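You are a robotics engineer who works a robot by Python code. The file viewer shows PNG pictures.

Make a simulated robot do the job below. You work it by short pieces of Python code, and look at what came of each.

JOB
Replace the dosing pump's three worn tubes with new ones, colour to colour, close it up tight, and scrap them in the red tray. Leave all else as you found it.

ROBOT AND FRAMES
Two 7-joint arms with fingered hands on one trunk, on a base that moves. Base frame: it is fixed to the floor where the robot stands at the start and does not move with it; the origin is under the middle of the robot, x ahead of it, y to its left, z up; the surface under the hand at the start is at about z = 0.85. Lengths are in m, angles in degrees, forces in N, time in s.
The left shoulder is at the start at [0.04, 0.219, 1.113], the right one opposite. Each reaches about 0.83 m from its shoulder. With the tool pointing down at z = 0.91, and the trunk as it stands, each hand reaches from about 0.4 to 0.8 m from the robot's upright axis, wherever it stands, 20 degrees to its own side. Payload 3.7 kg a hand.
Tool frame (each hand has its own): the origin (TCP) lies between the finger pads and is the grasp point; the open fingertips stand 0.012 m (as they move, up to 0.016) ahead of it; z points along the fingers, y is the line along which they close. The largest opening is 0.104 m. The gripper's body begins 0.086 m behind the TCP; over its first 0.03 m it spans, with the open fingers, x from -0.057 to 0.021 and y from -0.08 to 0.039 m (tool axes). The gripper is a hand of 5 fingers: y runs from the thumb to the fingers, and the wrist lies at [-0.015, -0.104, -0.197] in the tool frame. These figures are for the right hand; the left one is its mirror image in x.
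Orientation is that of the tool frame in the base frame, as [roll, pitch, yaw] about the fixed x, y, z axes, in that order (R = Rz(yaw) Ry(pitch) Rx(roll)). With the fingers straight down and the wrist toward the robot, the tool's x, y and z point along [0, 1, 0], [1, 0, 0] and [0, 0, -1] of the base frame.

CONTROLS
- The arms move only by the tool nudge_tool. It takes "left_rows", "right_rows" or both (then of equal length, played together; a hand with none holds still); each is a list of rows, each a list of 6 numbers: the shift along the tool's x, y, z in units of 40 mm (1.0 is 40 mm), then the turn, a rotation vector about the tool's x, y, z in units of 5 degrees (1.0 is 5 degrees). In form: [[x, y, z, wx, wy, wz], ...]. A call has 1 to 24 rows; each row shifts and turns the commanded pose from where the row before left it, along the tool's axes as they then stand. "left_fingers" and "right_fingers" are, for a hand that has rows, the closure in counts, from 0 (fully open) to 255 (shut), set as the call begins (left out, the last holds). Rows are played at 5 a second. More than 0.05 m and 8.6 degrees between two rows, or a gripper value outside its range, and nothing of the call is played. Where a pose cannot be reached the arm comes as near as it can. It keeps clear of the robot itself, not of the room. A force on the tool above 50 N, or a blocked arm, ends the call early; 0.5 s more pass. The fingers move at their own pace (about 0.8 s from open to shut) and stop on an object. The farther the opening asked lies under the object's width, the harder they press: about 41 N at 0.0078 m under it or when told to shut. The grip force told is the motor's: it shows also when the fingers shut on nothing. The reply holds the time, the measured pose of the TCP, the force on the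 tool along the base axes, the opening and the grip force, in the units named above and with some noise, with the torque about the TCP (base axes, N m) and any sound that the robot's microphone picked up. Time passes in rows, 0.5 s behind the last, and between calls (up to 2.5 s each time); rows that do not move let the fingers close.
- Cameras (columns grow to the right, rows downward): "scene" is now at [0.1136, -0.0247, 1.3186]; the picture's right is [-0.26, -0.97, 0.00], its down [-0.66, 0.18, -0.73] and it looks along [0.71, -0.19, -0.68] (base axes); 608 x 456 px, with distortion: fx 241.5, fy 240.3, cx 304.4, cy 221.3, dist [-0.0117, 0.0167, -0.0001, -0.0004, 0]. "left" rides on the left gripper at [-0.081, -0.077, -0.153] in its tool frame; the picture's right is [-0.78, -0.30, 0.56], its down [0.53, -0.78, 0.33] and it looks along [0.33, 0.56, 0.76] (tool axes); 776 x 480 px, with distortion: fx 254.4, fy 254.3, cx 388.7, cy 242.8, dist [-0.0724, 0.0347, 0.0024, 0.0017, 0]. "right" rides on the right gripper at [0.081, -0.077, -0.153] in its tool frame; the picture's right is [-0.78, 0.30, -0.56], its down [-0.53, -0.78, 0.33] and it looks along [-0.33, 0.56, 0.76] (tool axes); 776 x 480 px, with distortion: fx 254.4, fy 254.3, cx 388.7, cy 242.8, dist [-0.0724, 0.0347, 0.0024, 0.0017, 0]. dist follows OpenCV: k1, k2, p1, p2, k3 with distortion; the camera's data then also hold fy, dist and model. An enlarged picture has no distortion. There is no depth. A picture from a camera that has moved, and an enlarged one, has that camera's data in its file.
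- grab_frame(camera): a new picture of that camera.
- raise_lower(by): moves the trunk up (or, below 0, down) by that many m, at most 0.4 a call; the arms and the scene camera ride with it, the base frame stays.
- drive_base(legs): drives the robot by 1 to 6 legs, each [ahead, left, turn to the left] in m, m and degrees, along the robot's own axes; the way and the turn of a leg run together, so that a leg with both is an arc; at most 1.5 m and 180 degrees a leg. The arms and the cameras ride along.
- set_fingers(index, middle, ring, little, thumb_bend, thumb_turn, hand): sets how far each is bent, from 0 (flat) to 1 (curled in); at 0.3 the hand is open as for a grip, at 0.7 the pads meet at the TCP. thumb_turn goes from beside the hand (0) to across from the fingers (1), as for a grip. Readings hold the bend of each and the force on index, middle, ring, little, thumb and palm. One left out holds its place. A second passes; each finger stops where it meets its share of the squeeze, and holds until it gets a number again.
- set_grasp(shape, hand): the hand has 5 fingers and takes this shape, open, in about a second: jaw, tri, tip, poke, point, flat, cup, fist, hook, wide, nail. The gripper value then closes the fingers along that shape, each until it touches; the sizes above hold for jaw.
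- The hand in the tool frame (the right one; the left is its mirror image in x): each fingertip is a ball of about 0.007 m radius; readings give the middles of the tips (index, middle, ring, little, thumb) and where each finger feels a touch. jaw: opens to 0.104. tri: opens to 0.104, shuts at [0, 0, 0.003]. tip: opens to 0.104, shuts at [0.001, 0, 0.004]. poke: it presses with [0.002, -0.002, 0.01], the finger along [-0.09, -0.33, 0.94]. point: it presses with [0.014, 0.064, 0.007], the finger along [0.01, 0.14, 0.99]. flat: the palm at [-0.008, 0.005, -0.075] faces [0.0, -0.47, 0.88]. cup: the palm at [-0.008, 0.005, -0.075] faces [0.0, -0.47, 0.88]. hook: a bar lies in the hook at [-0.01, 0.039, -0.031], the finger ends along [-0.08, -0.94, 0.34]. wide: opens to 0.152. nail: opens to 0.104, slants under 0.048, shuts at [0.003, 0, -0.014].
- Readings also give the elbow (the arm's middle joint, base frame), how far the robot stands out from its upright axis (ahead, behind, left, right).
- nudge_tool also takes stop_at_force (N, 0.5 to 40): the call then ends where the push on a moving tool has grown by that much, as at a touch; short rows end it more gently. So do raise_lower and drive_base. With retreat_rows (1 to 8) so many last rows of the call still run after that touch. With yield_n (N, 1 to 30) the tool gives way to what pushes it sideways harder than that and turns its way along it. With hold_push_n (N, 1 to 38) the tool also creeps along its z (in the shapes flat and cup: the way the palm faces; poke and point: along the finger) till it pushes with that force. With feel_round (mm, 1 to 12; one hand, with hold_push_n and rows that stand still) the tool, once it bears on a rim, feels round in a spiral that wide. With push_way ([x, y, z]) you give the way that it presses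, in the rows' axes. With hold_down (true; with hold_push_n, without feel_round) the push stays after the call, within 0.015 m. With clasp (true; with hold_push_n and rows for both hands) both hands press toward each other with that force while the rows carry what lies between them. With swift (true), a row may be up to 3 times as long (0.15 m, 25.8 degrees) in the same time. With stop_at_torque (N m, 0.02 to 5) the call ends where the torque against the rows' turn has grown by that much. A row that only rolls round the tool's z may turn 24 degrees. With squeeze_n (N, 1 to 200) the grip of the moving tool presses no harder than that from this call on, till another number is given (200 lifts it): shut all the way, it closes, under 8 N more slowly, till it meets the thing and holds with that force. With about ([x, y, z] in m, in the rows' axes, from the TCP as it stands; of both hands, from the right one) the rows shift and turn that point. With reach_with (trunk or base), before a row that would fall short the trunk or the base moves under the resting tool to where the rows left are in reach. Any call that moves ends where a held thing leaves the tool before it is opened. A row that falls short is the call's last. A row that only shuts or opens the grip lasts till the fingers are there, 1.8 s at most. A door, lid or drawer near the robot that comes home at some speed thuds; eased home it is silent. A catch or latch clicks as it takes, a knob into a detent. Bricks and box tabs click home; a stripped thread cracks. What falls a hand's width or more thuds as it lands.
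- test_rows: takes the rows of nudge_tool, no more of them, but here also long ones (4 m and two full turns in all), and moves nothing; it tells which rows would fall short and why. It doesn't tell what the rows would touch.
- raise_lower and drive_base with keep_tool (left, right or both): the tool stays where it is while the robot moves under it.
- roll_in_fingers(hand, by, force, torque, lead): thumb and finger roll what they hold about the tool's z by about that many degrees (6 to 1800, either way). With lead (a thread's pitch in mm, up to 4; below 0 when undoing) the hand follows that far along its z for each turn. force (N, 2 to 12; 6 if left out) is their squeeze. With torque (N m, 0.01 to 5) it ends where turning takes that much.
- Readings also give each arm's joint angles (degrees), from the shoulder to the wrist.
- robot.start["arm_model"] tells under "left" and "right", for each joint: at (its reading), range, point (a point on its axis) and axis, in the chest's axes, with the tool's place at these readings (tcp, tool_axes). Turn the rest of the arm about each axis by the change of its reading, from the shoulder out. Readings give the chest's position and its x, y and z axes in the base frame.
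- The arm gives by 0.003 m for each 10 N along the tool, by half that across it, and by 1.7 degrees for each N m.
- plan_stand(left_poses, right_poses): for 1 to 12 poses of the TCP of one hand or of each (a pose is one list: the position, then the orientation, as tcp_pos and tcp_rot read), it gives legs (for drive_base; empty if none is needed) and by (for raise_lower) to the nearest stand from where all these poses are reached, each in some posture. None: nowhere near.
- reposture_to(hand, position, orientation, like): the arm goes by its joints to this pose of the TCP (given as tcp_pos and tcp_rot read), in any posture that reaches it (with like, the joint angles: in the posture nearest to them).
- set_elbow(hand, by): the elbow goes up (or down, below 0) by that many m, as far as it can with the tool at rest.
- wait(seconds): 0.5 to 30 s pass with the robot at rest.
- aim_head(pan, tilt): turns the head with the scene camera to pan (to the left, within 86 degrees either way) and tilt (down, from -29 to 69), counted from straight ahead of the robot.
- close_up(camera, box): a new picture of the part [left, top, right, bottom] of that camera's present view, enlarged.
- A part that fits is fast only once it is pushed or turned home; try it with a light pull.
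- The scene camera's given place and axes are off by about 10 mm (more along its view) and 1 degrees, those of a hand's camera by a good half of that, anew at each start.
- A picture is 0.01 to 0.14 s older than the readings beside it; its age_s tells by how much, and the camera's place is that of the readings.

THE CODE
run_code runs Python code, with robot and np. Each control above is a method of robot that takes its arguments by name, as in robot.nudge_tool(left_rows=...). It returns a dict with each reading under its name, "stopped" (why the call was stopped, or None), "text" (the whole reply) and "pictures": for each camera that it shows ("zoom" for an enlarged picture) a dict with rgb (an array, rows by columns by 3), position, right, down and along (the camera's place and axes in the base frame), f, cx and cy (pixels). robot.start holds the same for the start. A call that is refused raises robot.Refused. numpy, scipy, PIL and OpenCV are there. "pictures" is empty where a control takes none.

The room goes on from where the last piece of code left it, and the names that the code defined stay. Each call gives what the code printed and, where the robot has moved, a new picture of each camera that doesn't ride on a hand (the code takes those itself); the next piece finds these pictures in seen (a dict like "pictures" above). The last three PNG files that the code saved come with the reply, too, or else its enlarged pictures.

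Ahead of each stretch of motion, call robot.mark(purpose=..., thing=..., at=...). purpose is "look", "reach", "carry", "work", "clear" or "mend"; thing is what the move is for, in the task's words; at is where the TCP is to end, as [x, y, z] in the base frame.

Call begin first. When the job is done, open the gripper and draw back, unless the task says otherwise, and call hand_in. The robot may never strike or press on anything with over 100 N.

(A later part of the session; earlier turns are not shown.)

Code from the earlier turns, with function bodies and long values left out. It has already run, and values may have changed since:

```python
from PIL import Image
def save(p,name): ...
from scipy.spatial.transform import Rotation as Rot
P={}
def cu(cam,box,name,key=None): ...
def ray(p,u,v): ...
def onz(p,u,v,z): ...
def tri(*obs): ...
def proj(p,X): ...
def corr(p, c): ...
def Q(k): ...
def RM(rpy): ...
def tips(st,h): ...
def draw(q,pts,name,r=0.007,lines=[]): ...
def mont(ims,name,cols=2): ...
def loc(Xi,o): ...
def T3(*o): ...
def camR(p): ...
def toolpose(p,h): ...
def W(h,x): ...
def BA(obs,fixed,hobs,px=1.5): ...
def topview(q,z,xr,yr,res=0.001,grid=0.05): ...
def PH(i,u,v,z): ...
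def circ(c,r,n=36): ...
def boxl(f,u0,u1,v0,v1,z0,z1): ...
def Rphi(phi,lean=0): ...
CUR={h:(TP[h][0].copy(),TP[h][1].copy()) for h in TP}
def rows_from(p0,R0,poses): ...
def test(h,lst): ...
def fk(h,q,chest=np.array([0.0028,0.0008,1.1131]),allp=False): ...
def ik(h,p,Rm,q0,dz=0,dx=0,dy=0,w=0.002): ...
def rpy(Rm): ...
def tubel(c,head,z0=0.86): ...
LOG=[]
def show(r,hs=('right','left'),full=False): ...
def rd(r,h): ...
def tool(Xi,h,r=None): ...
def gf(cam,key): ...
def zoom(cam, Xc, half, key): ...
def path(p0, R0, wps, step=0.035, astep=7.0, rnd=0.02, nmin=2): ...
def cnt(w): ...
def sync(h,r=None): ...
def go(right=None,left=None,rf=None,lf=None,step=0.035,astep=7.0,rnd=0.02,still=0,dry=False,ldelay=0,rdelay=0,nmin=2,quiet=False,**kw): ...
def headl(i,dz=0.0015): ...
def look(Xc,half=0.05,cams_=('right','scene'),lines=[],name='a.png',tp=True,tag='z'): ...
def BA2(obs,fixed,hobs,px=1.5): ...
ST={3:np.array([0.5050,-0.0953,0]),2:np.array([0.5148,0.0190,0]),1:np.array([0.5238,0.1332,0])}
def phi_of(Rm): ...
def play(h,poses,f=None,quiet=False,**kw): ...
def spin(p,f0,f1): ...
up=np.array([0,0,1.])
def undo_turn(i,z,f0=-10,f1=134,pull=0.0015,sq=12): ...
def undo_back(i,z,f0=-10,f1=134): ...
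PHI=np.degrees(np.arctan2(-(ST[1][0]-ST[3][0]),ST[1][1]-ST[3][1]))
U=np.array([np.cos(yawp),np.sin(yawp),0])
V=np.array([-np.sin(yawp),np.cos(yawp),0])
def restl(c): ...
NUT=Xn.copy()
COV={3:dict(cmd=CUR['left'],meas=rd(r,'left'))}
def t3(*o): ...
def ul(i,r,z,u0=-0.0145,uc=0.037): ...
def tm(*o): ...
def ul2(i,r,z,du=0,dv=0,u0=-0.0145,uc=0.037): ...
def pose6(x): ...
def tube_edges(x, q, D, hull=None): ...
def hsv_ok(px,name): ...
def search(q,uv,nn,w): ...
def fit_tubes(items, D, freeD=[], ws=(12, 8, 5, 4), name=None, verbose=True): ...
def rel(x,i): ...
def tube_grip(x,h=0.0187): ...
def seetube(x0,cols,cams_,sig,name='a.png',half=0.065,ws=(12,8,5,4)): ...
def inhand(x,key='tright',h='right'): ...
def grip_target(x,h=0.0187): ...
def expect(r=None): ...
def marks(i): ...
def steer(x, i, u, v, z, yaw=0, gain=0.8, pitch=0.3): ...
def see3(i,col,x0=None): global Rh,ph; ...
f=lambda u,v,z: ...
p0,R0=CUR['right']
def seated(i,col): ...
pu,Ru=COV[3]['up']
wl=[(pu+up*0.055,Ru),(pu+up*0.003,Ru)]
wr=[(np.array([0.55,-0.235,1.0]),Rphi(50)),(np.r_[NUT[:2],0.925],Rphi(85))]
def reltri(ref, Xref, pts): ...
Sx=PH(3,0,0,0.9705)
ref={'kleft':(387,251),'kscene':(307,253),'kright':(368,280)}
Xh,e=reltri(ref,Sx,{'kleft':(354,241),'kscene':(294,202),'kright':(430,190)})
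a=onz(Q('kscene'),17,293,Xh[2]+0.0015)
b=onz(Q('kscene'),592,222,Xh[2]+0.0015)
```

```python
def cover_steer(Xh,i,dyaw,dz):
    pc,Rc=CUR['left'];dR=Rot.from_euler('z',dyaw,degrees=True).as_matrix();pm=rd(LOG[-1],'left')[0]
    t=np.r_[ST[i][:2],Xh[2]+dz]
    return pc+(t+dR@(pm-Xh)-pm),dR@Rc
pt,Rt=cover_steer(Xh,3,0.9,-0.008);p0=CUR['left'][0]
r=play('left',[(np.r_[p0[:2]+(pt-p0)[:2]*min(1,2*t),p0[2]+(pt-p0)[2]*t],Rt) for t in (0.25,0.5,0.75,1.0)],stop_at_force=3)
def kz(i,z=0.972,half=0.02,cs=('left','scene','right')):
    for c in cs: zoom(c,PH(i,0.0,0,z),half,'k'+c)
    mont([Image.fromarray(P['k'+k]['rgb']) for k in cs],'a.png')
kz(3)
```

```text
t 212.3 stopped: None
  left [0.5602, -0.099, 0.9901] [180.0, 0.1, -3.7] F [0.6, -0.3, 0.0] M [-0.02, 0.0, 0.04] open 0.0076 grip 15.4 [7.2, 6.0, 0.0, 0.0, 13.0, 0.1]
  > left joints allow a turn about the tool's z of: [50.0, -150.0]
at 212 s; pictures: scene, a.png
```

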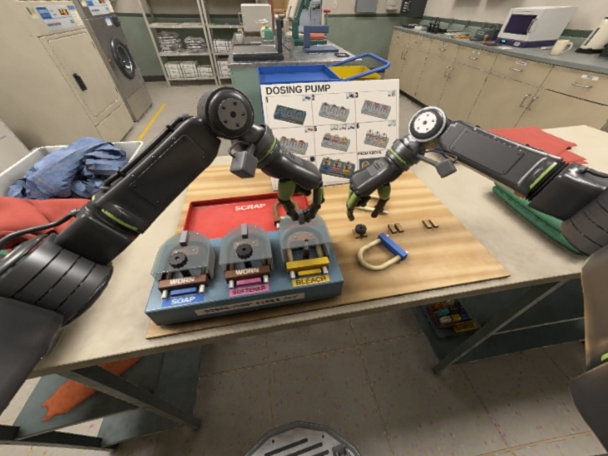

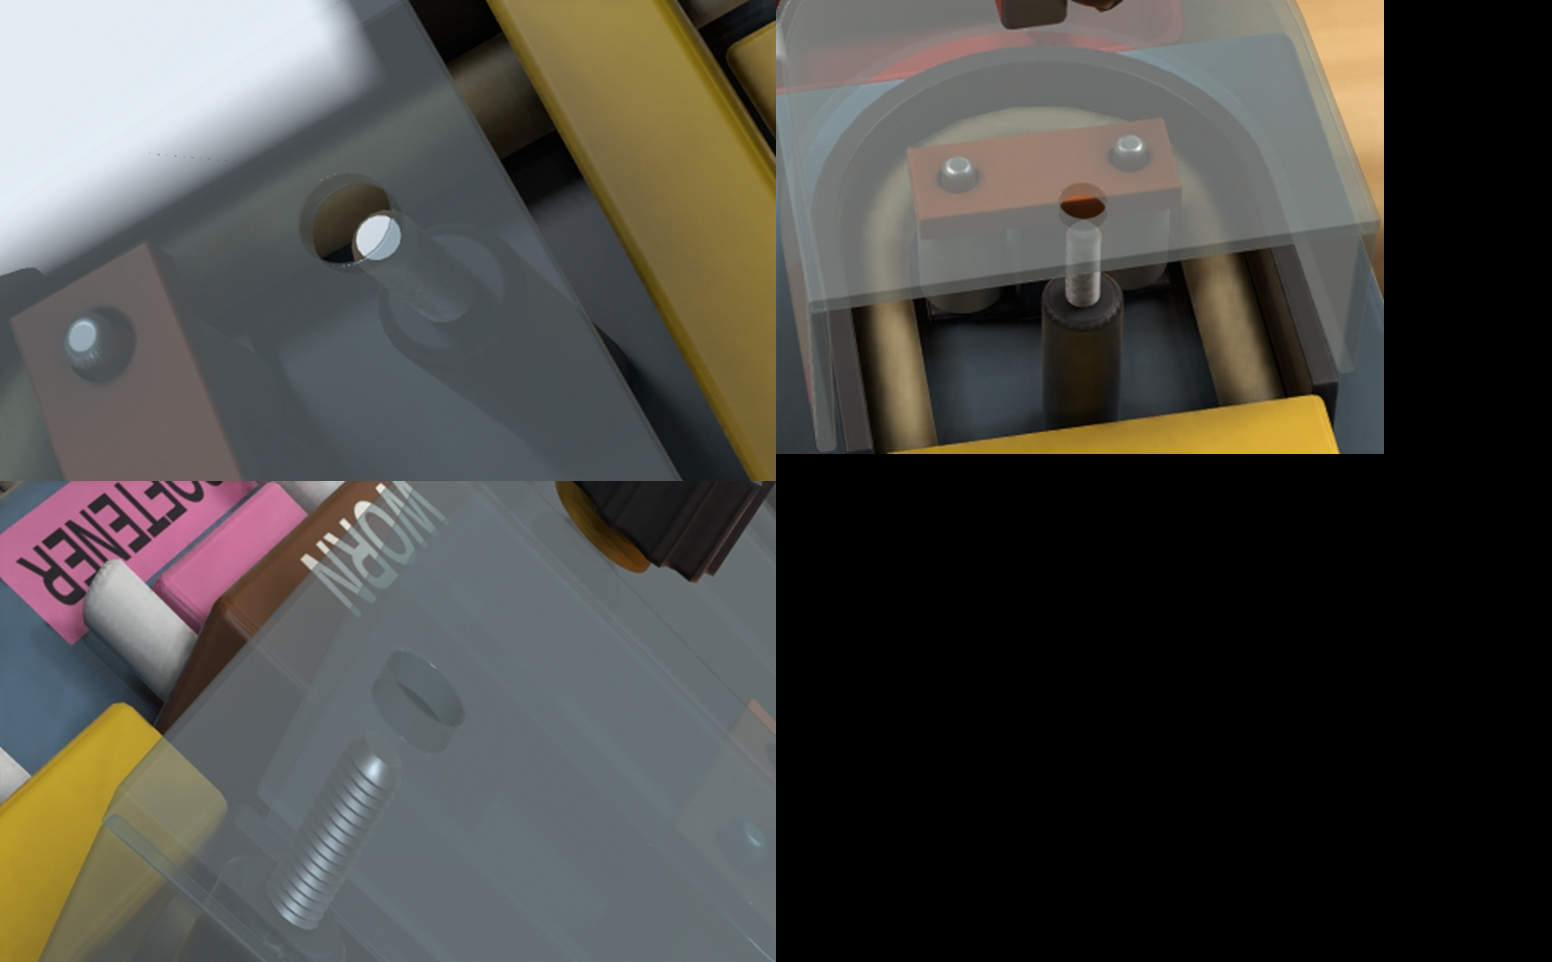

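```python
Xh,e=reltri({'kleft':(378,237),'kscene':(307,230),'kright':(381,269)},Sx,{'kleft':(352,224),'kscene':(306,206),'kright':(419,220)});print(loc(Xh,ST[3])*1000,e)
off=loc(Xh,ST[3])[:2]
if np.abs(off).max()<0.0015:
    pt,Rt=cover_steer(Xh,3,0,0);p0=CUR['left'][0];pt=p0+(pt-p0)*0.8
    r=play('left',[(pt-up*z,Rt) for z in (0.0005,0.002,0.004,0.006,0.009,0.012,0.015,0.018,0.020,0.022,0.024)],stop_at_force=3.5);print(COV[3]['meas'][0])
    kz(3,0.96,0.04)
```

```text
[  0.5662   0.2009 975.7759] [0.2, 0.1, 0.1]
t 215.2 stopped: stopped in row 11 (left hand): the force on the tool changed by as much as was asked; the commanded pose now lies on the row's line, as far along as the tool got
  left [0.5591, -0.0987, 0.9707] [180.0, 0.1, -3.7] F [0.3, -0.9, 1.2] M [-0.04, 0.01, -0.04] open 0.0077 grip 15.1 [7.5, 6.4, 0.0, 0.0, 13.3, 0.0]
  > left joints allow a turn about the tool's z of: [50.0, -150.0]
  > stopped in row 11 (left hand): the force on the tool changed by as much as was asked; the commanded pose now lies on the row's line, as far along as the tool got
[ 0.5591 -0.099   0.9714]
at 215 s; pictures: scene, a.png
```

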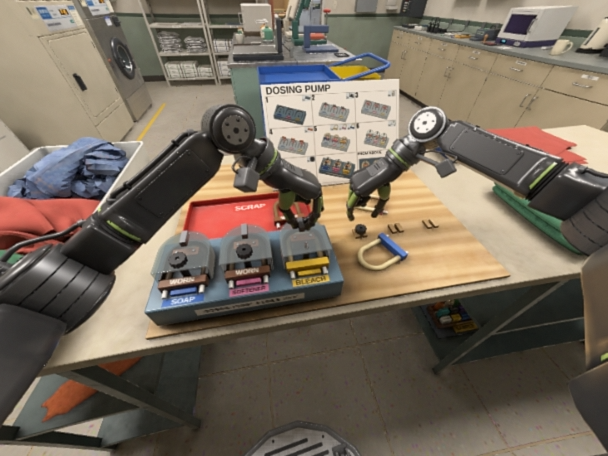

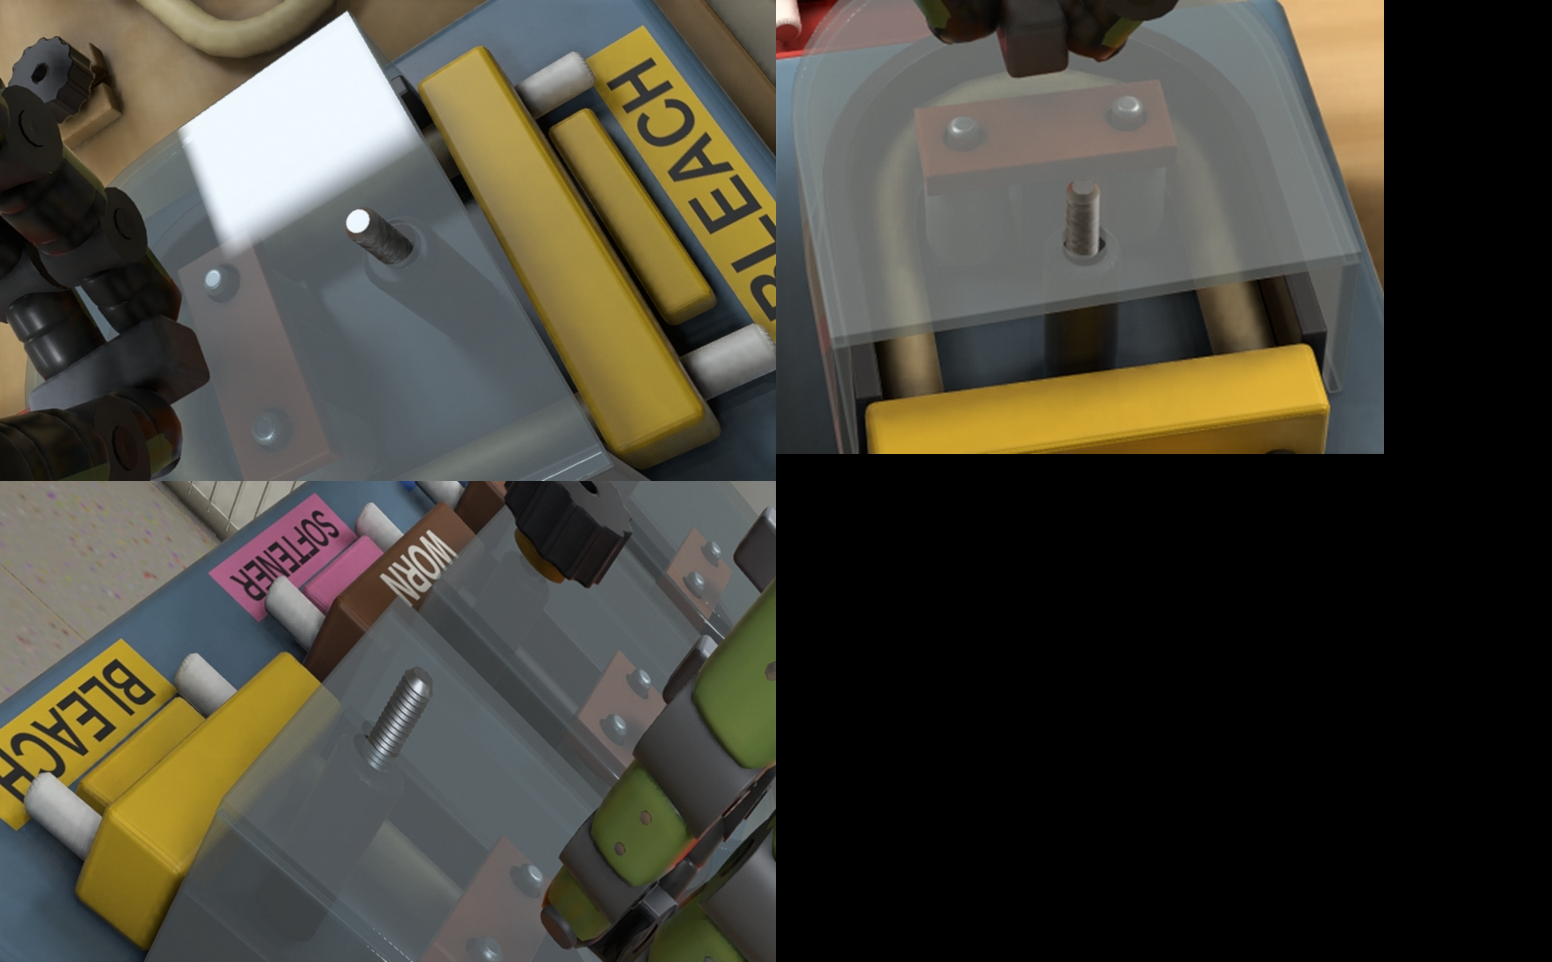

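```python
sync('right');pl0,RL=CUR['left'];RL=Rphi(PHI-90)
robot.mark(purpose='reach',thing='thumb nut of the bleach head',at=[float(NUT[0]),float(NUT[1]),0.8825])
WAIT2=np.array([0.60,0.26,1.05])
wl=[(pl0+up*0.06,RL),(WAIT2,RL)]
wr=[(np.r_[NUT[:2],0.905],Rphi(85)),(np.r_[NUT[:2],0.8828],Rphi(85))]
pr=path(*CUR['right'],wr,step=0.008,rnd=0.005);pl_=[CUR['left']]*2+path(*CUR['left'],wl)
def both(pr,pl_,**kw):
    n=max(len(pr),len(pl_));pr=pr+[pr[-1]]*(n-len(pr));pl_=pl_+[pl_[-1]]*(n-len(pl_))
    r=robot.nudge_tool(right_rows=rows_from(*CUR['right'],pr),left_rows=rows_from(*CUR['left'],pl_),**kw);show(r)
    if r['stopped']: sync('right');sync('left')
    else: CUR['right']=pr[-1];CUR['left']=pl_[-1]
    return r
r=both(pr,pl_,left_fingers=cnt(0.034))
look(NUT,0.035,name='a.png');print(r['right_fingertips'])
```

```text
t 219.4 stopped: None
  right [0.5902, -0.2604, 0.8818] [179.9, 0.0, 174.8] F [-0.9, 0.0, 0.1] M [-0.01, 0.0, 0.0] open 0.0395 grip 0.0 [0.1, 0.1, 0.0, 0.1, 0.0, 0.1]
  left [0.5989, 0.2587, 1.0522] [-180.0, -0.2, -4.5] F [-0.6, -0.6, -0.5] M [-0.01, -0.03, 0.01] open 0.0338 grip 0.0 [0.0, 0.0, 0.1, 0.0, 0.0, 0.0]
  > left joints allow a turn about the tool's z of: [40.0, -230.0]
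  > right joints allow a turn about the tool's z of: [220.0, -110.0]
[[-0.0003, 0.0277, 0.0042], [-0.0079, -0.0032, -0.0463], [-0.0256, -0.0072, -0.0559], [-0.0378, -0.0086, -0.063], [0.0005, -0.0287, 0.0029]]
at 219 s; pictures: scene, a.png
```

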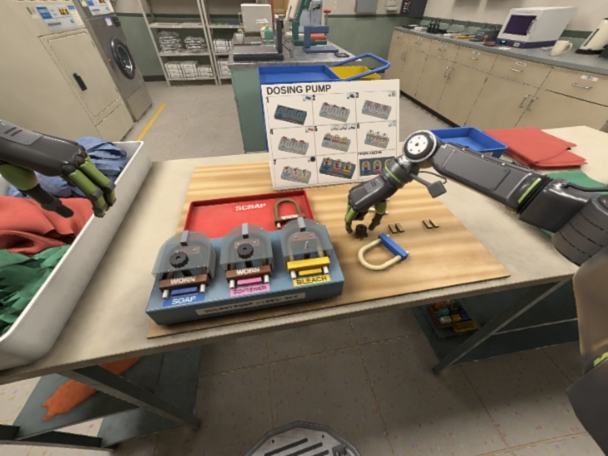

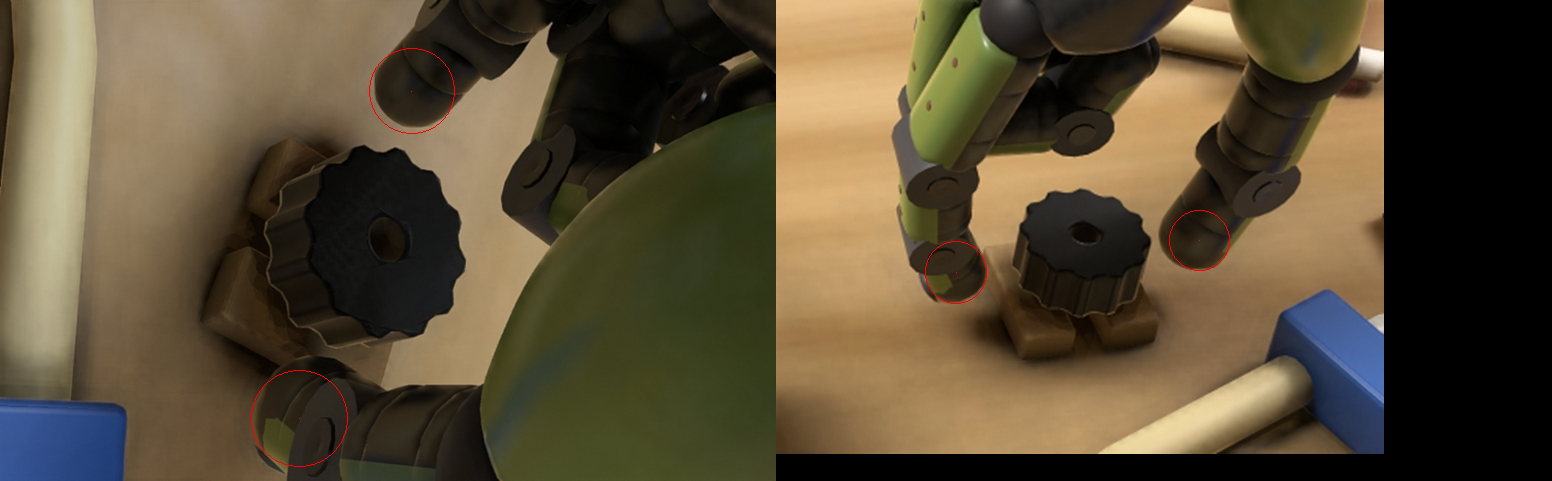

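```python
p0,R0=CUR['right'];p0=p0+[0.0008,-0.001,0.0003]
r=play('right',[(p0,R0)]*4,255,squeeze_n=12);print(r['right_fingertips'])
robot.mark(purpose='carry',thing='thumb nut of the bleach head',at=[float(a) for a in PH(3,0,0,0.978)])
wr=[(p0+up*0.07,R0),(np.array([0.55,-0.185,1.01]),Rphi(108)),(PH(3,0,0,1.012),Rphi(131)),(PH(3,0,0,0.993),Rphi(134))]
r=go(right=wr,rnd=0.015)
kz(3,0.982,0.025,('right','scene','left'))
```

```text
t 220.7 stopped: None
  right [0.5913, -0.2629, 0.8826] [179.8, 0.0, 174.8] F [0.2, -0.9, 0.2] M [-0.03, -0.01, 0.01] open 0.0263 grip 12.4 [9.6, 0.2, 0.0, 0.1, 9.5, 0.0]
  > right joints allow a turn about the tool's z of: [220.0, -110.0]
[[-0.0005, 0.0174, 0.0039], [-0.0081, -0.004, -0.05], [-0.0254, -0.0067, -0.0576], [-0.036, -0.0078, -0.0643], [-0.0004, -0.0204, 0.0021]]
t 224.1 stopped: None
  right [0.5068, -0.0963, 0.9918] [-179.9, 0.0, -136.2] F [0.6, 0.0, -1.2] M [0.03, 0.02, 0.0] open 0.0248 grip 11.6 [10.3, 0.0, 0.0, 0.1, 10.4, 0.0]
  > right joints allow a turn about the tool's z of: [260.0, -100.0]
   err right [ 1.8 -1.  -1.2] [-0.1 -0.1 -0.2]
at 224 s; pictures: scene, a.png
```

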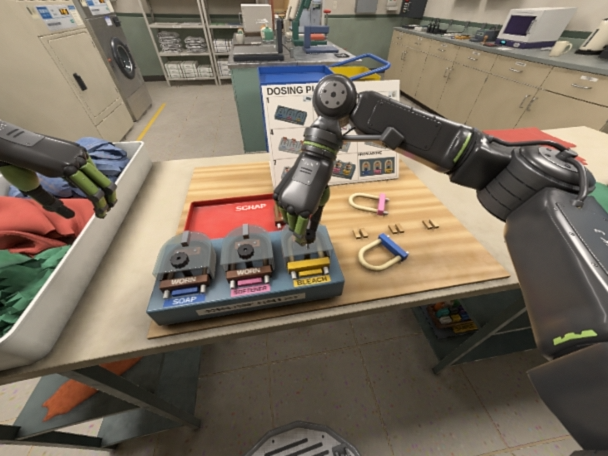

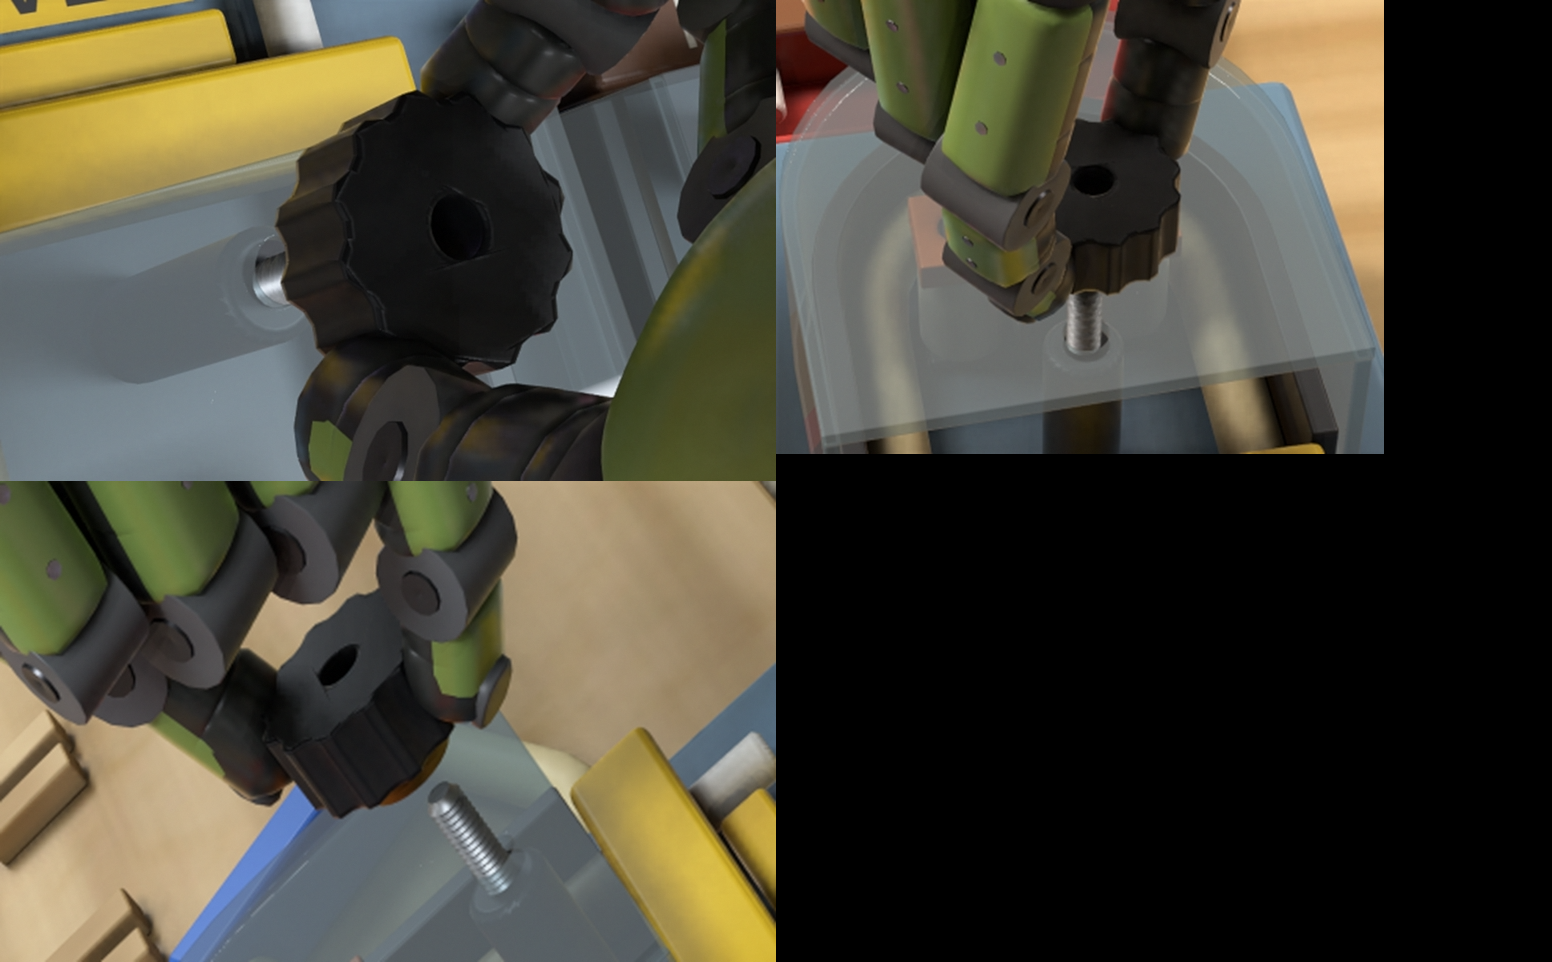

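```python
def shiftq(k,uv,Xref):
    q=Q(k);c,d=ray(q,*uv);q['position']=q['position']+(Xref-c)-d*((Xref-c)@d);return q
def nutcheck(i,refs,top):
    qs={k:shiftq('k'+k,uv,PH(i,0,0,z)) for k,(uv,z) in refs.items()}
    Xn,e=tri(*[(qs[k],*top[k]) for k in top]);print('nut top',loc(Xn,ST[i])*1000,e)
    ls=[circ(Xn,0.0147),circ(Xn-up*0.012,0.0147),circ(Xn-up*0.017,0.008),[PH(i,0,0,0.9578),PH(i,0,0,0.9705)]]
    mont([draw(q,[],None,lines=ls) for q in qs.values()],'a.png');return Xn
Xn=nutcheck(3,{'right':((277,277),0.9578),'scene':((309,340),0.9578),'left':((441,310),0.9705)},{'right':(459,228),'scene':(318,180),'left':(338,184)})
```

```text
nut top [  1.5089  -0.6234 994.5996] [0.4, 1.0, 0.9]
at 224 s; pictures: a.png
```

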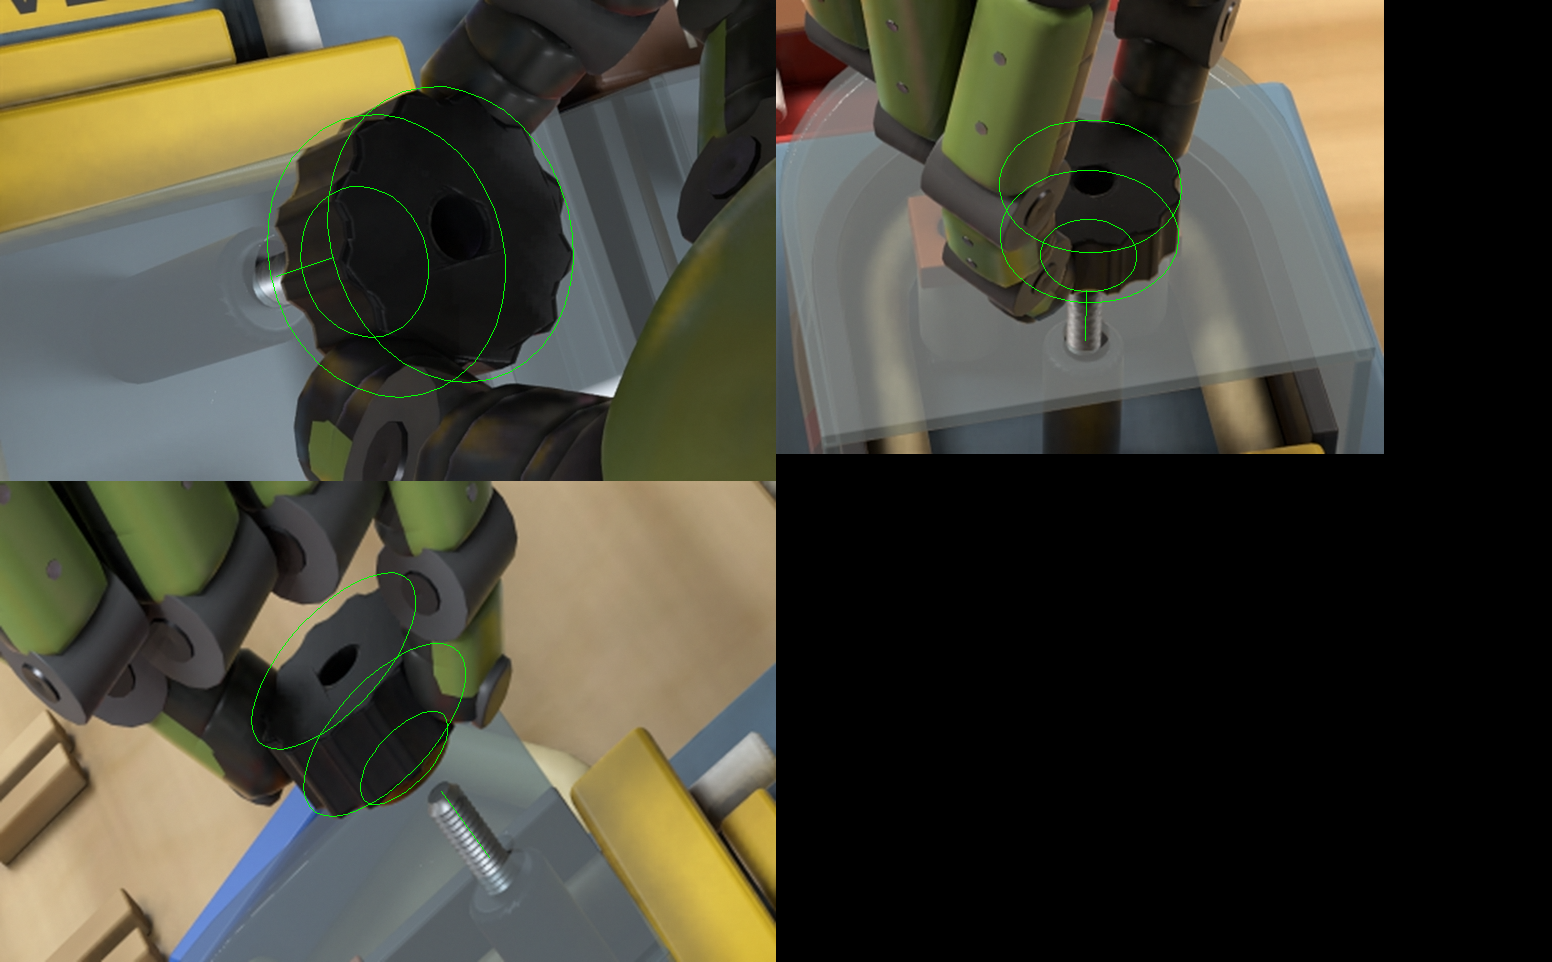

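```python
p0,R0=CUR['right'];d=-U*0.0013+V*0.0007
r=play('right',[(p0+d*min(1,z/0.002)-up*z,R0) for z in (0.001,0.003,0.005,0.007,0.009,0.011,0.013,0.015,0.017,0.019,0.021)],stop_at_force=2.5)
kz(3,0.972,0.025,('right','scene','left'))
```

```text
t 226.5 stopped: stopped in row 10 (right hand): the force on the tool changed by as much as was asked; the commanded pose now lies on the row's line, as far along as the tool got
  right [0.5053, -0.0956, 0.9767] [-179.9, 0.0, -136.3] F [2.7, 1.0, -0.9] M [0.03, 0.0, 0.0] open 0.0244 grip 11.5 [9.8, 0.0, 0.0, 0.0, 11.1, 0.0]
  > right joints allow a turn about the tool's z of: [230.0, -100.0]
  > stopped in row 10 (right hand): the force on the tool changed by as much as was asked; the commanded pose now lies on the row's line, as far along as the tool got
at 226 s; pictures: scene, a.png
```

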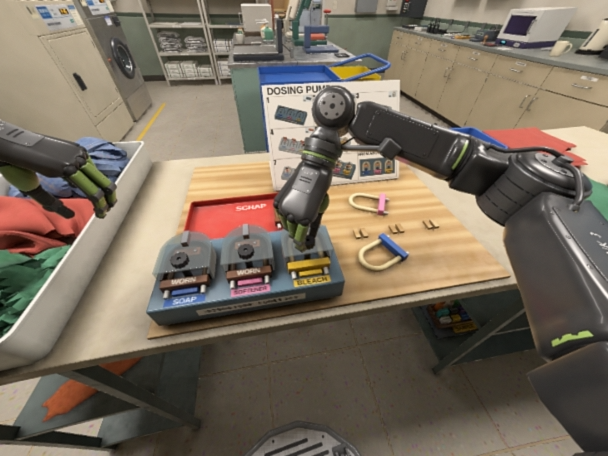

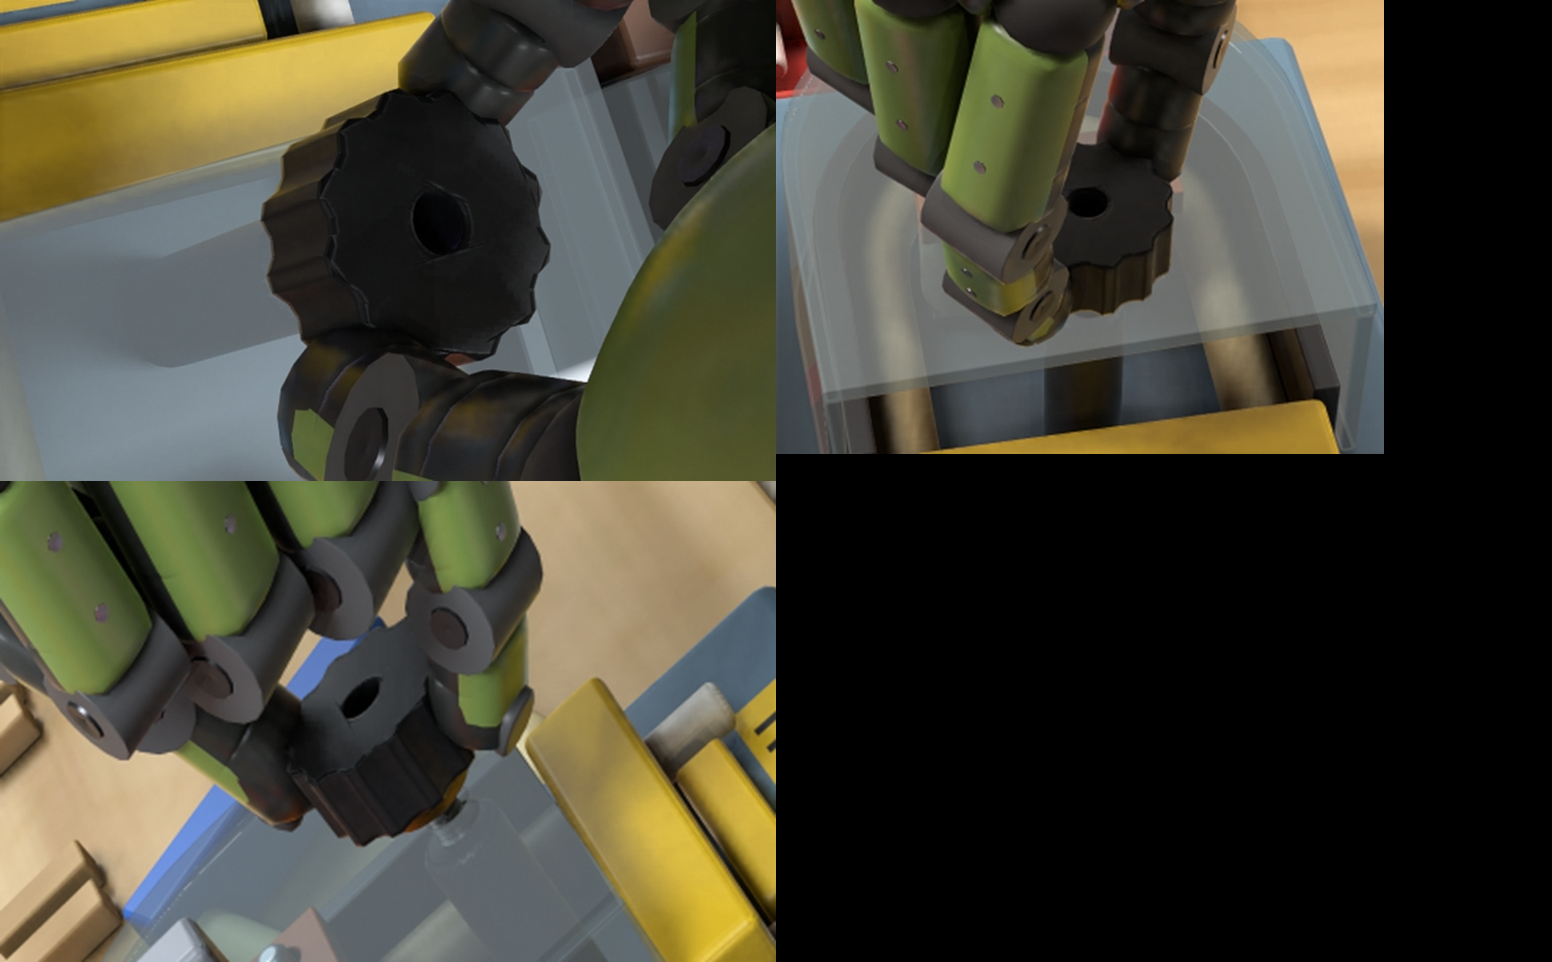

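```python
robot.mark(purpose='work',thing='thumb nut of the bleach head',at=[0.505,-0.0953,0.973])
def rep(r): print('t',r['clock'],r['stopped'],r['right_tcp_pos'],round(phi_of(RM(r['right_tcp_rot'])),1),'F',r.get('right_mean force',r['right_contact_force']),'M',r['right_moment'],'open',r['right_opening'],[l for l in r['text'].split('\n') if any(w in l for w in('sound','heard','click','crack','thud'))])
def on_turn(c,z,f0=134,f1=-10,sq=12,tq=0.15,grip=True):
    p=np.r_[c[:2],z]
    ps=([CUR['right']] if grip else [])+[(p,Rphi(f0-6))]+spin(p,f0-6,f1)
    r=play('right',ps,255,quiet=True,squeeze_n=sq,stop_at_torque=tq);rep(r);return r
def on_back(c,z,f0=134):
    p=np.r_[c[:2],z];f1=phi_of(CUR['right'][1])
    ps=[CUR['right'],(p,Rphi(f1+6))]+spin(p,f1+6,f0)
    return play('right',ps,cnt(0.038),quiet=True)
c3=np.array([0.5055,-0.0954]);zt=0.9762
r=on_turn(c3,zt-0.0008,grip=False)
kz(3,0.972,0.025,('right','scene','left'))
```

```text
t 228.8 None [0.5044, -0.0952, 0.9777] -9.5 F [2.2, -1.4, 0.2] M [-0.01, -0.01, 0.01] open 0.0244 []
at 229 s; pictures: scene, a.png
```

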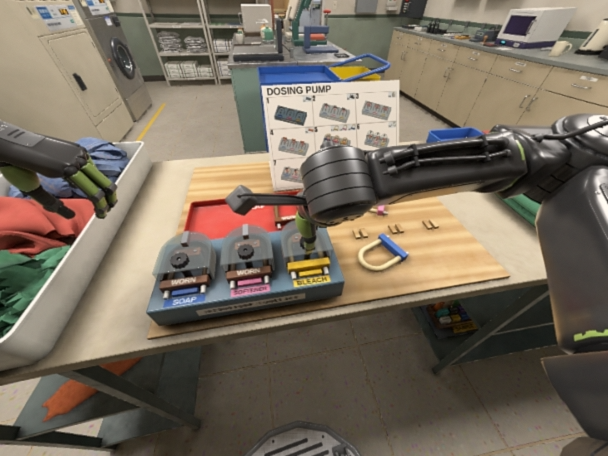

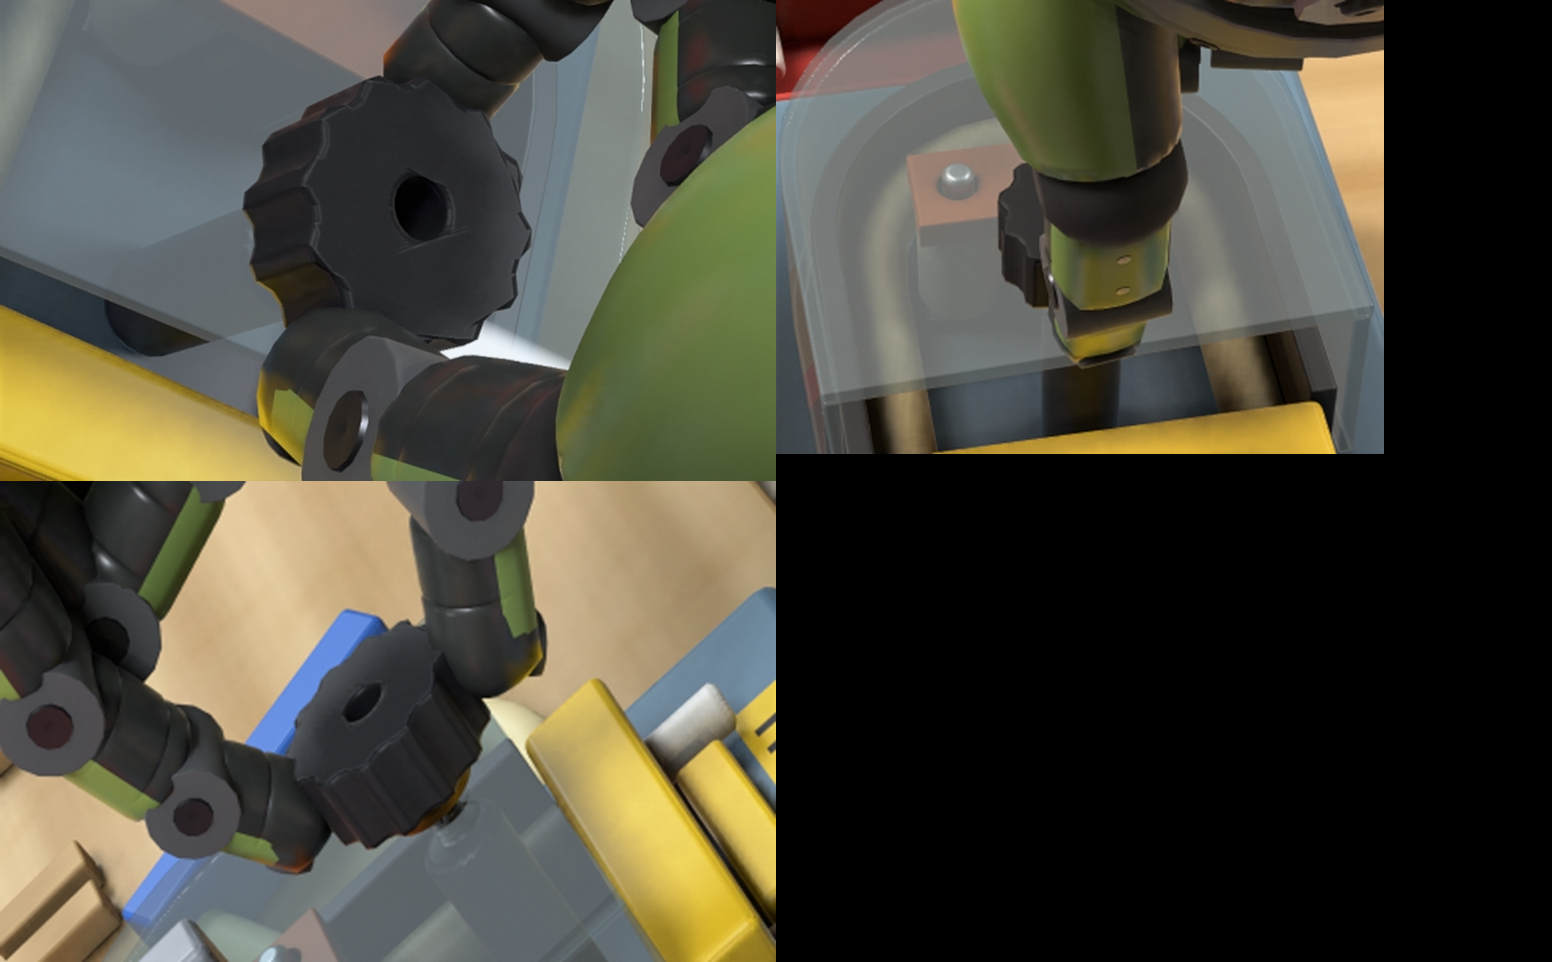

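```python
c3=c3+[0.0008,0];ims=[];non=1
for k in range(5):
    zt-=0.00042
    r=on_back(c3,zt)
    if r['stopped']: rep(r);break
    r=on_turn(c3,zt-0.0006);non+=1
    zoom('left',PH(3,0,0,0.972),0.02,'kl');ims.append(Image.fromarray(P['kl']['rgb']).crop((200,100,600,420)))
    if r['stopped']: break
mont(ims,'a.png',3)
```

```text
t 235.1 None [0.5068, -0.095, 0.9768] -10.0 F [2.9, -0.7, -0.6] M [-0.01, -0.04, 0.02] open 0.0211 []
t 241.2 None [0.5042, -0.096, 0.9758] -9.9 F [2.4, -2.4, 1.2] M [-0.01, -0.06, 0.02] open 0.0233 []
t 247.4 None [0.5053, -0.0952, 0.976] -9.8 F [3.3, -1.5, 1.1] M [0.02, -0.05, 0.0] open 0.0225 []
t 254.0 None [0.5063, -0.0966, 0.9761] -9.6 F [1.8, -2.3, -0.2] M [-0.07, -0.04, 0.01] open 0.0221 []
t 260.1 None [0.5063, -0.0962, 0.974] -9.5 F [2.5, -1.3, 0.8] M [-0.01, -0.08, 0.06] open 0.0218 []
at 260 s; pictures: scene, a.png
```

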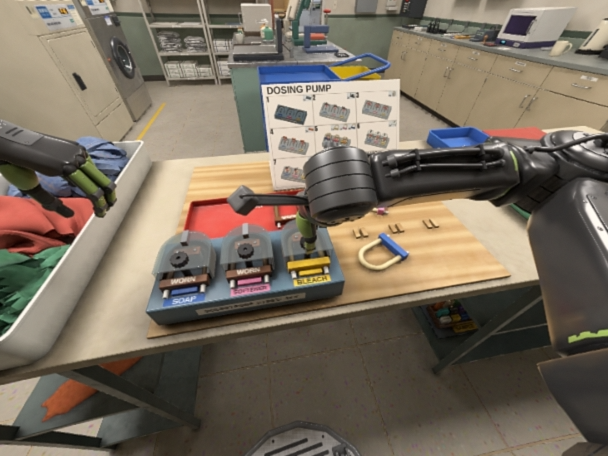

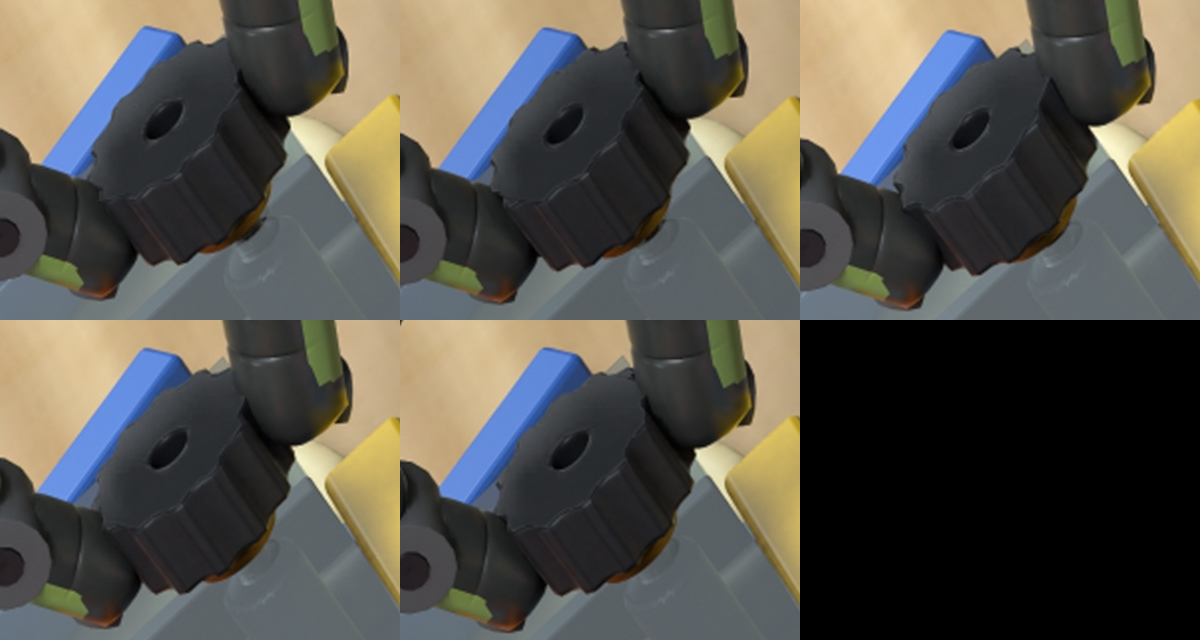

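```python
c3=c3+[0.0004,-0.0004];ims=[]
for k in range(6):
    zt-=0.00042
    r=on_back(c3,zt)
    if r['stopped']: rep(r);break
    r=on_turn(c3,zt-0.0006);non+=1
    zoom('left',PH(3,0,0,0.972),0.02,'kl');ims.append(Image.fromarray(P['kl']['rgb']).crop((200,100,600,420)))
    if r['stopped'] or abs(r['right_moment'][2])>0.14: break
mont(ims,'a.png',3);print(non)
```

```text
t 266.2 None [0.505, -0.0973, 0.974] -9.8 F [-0.7, -1.7, 2.8] M [0.01, 0.0, 0.03] open 0.0254 []
t 272.4 None [0.5055, -0.0968, 0.9751] -9.8 F [0.2, -2.0, -0.2] M [-0.03, 0.04, 0.02] open 0.026 []
t 279.0 None [0.5061, -0.0955, 0.9722] -9.7 F [-0.9, -1.7, -0.6] M [-0.02, 0.01, 0.05] open 0.0244 []
t 285.1 None [0.5064, -0.0966, 0.9726] -9.8 F [-0.1, -1.6, -0.8] M [0.02, -0.03, 0.05] open 0.0255 []
t 291.2 stopped in row 9 (right hand): the torque grew by the amount asked; the commanded pose is now the measured one [0.505, -0.0991, 0.9727] 8.4 F [0.4, -4.4, 1.1] M [0.01, 0.04, 0.11] open 0.024 []
11
at 291 s; pictures: scene, a.png
```

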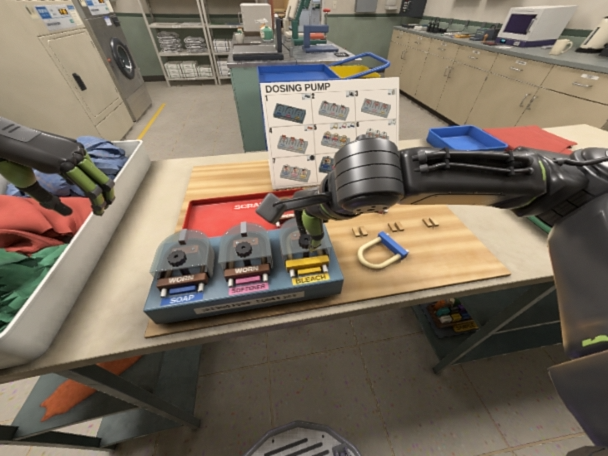

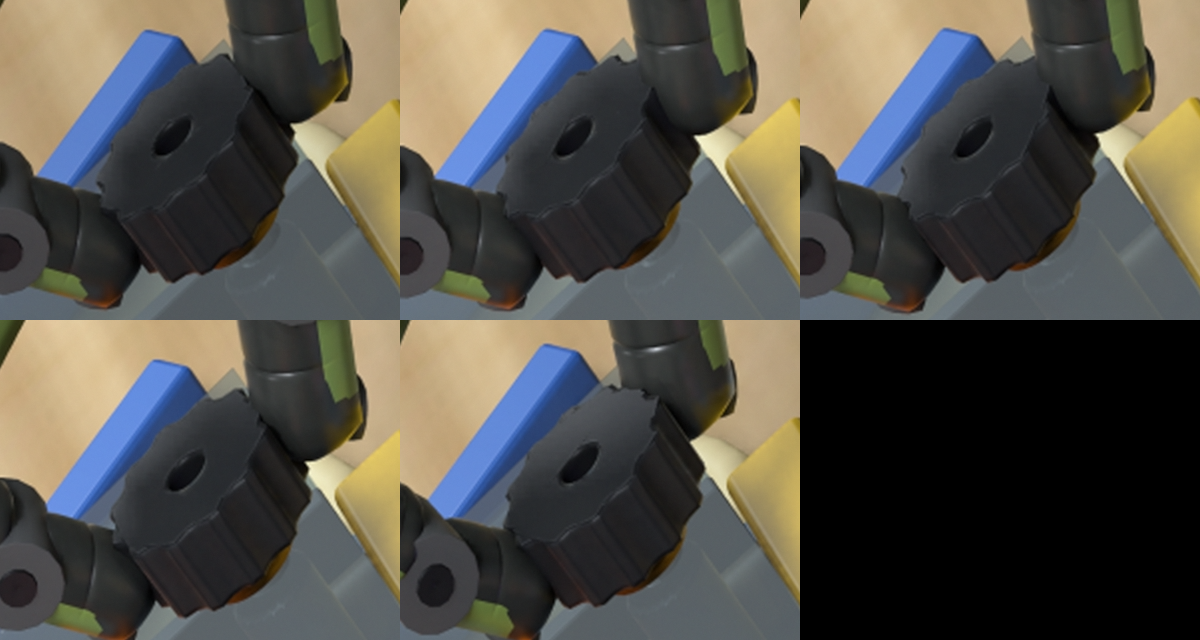

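```python
p=np.r_[0.5055,-0.0968,CUR['right'][0][2]];f=phi_of(CUR['right'][1])
r=play('right',[(p,Rphi(f-3*k)) for k in range(1,8)]+[(p,Rphi(f-21))]*2,255,quiet=True,squeeze_n=25,stop_at_torque=0.3);rep(r);print(r['right_finger forces'],r['right_fingertips'])
zoom('left',PH(3,0,0,0.972),0.02,'kl');ims.append(Image.fromarray(P['kl']['rgb']).crop((200,100,600,420)))
mont(ims[-2:],'a.png',2)
```

```text
t 294.3 None [0.5047, -0.0969, 0.9726] -12.2 F [-1.04, -10.05, 0.27] M [-0.01, -0.04, 0.33] open 0.0195 []
[24.2, 0.0, 0.0, 0.0, 30.1, 0.0] [[0.002, 0.0169, 0.0042], [-0.0082, -0.004, -0.0595], [-0.0252, -0.0044, -0.0657], [-0.0373, -0.0065, -0.0698], [-0.0055, -0.0177, 0.0016]]
at 294 s; pictures: scene, a.png
```

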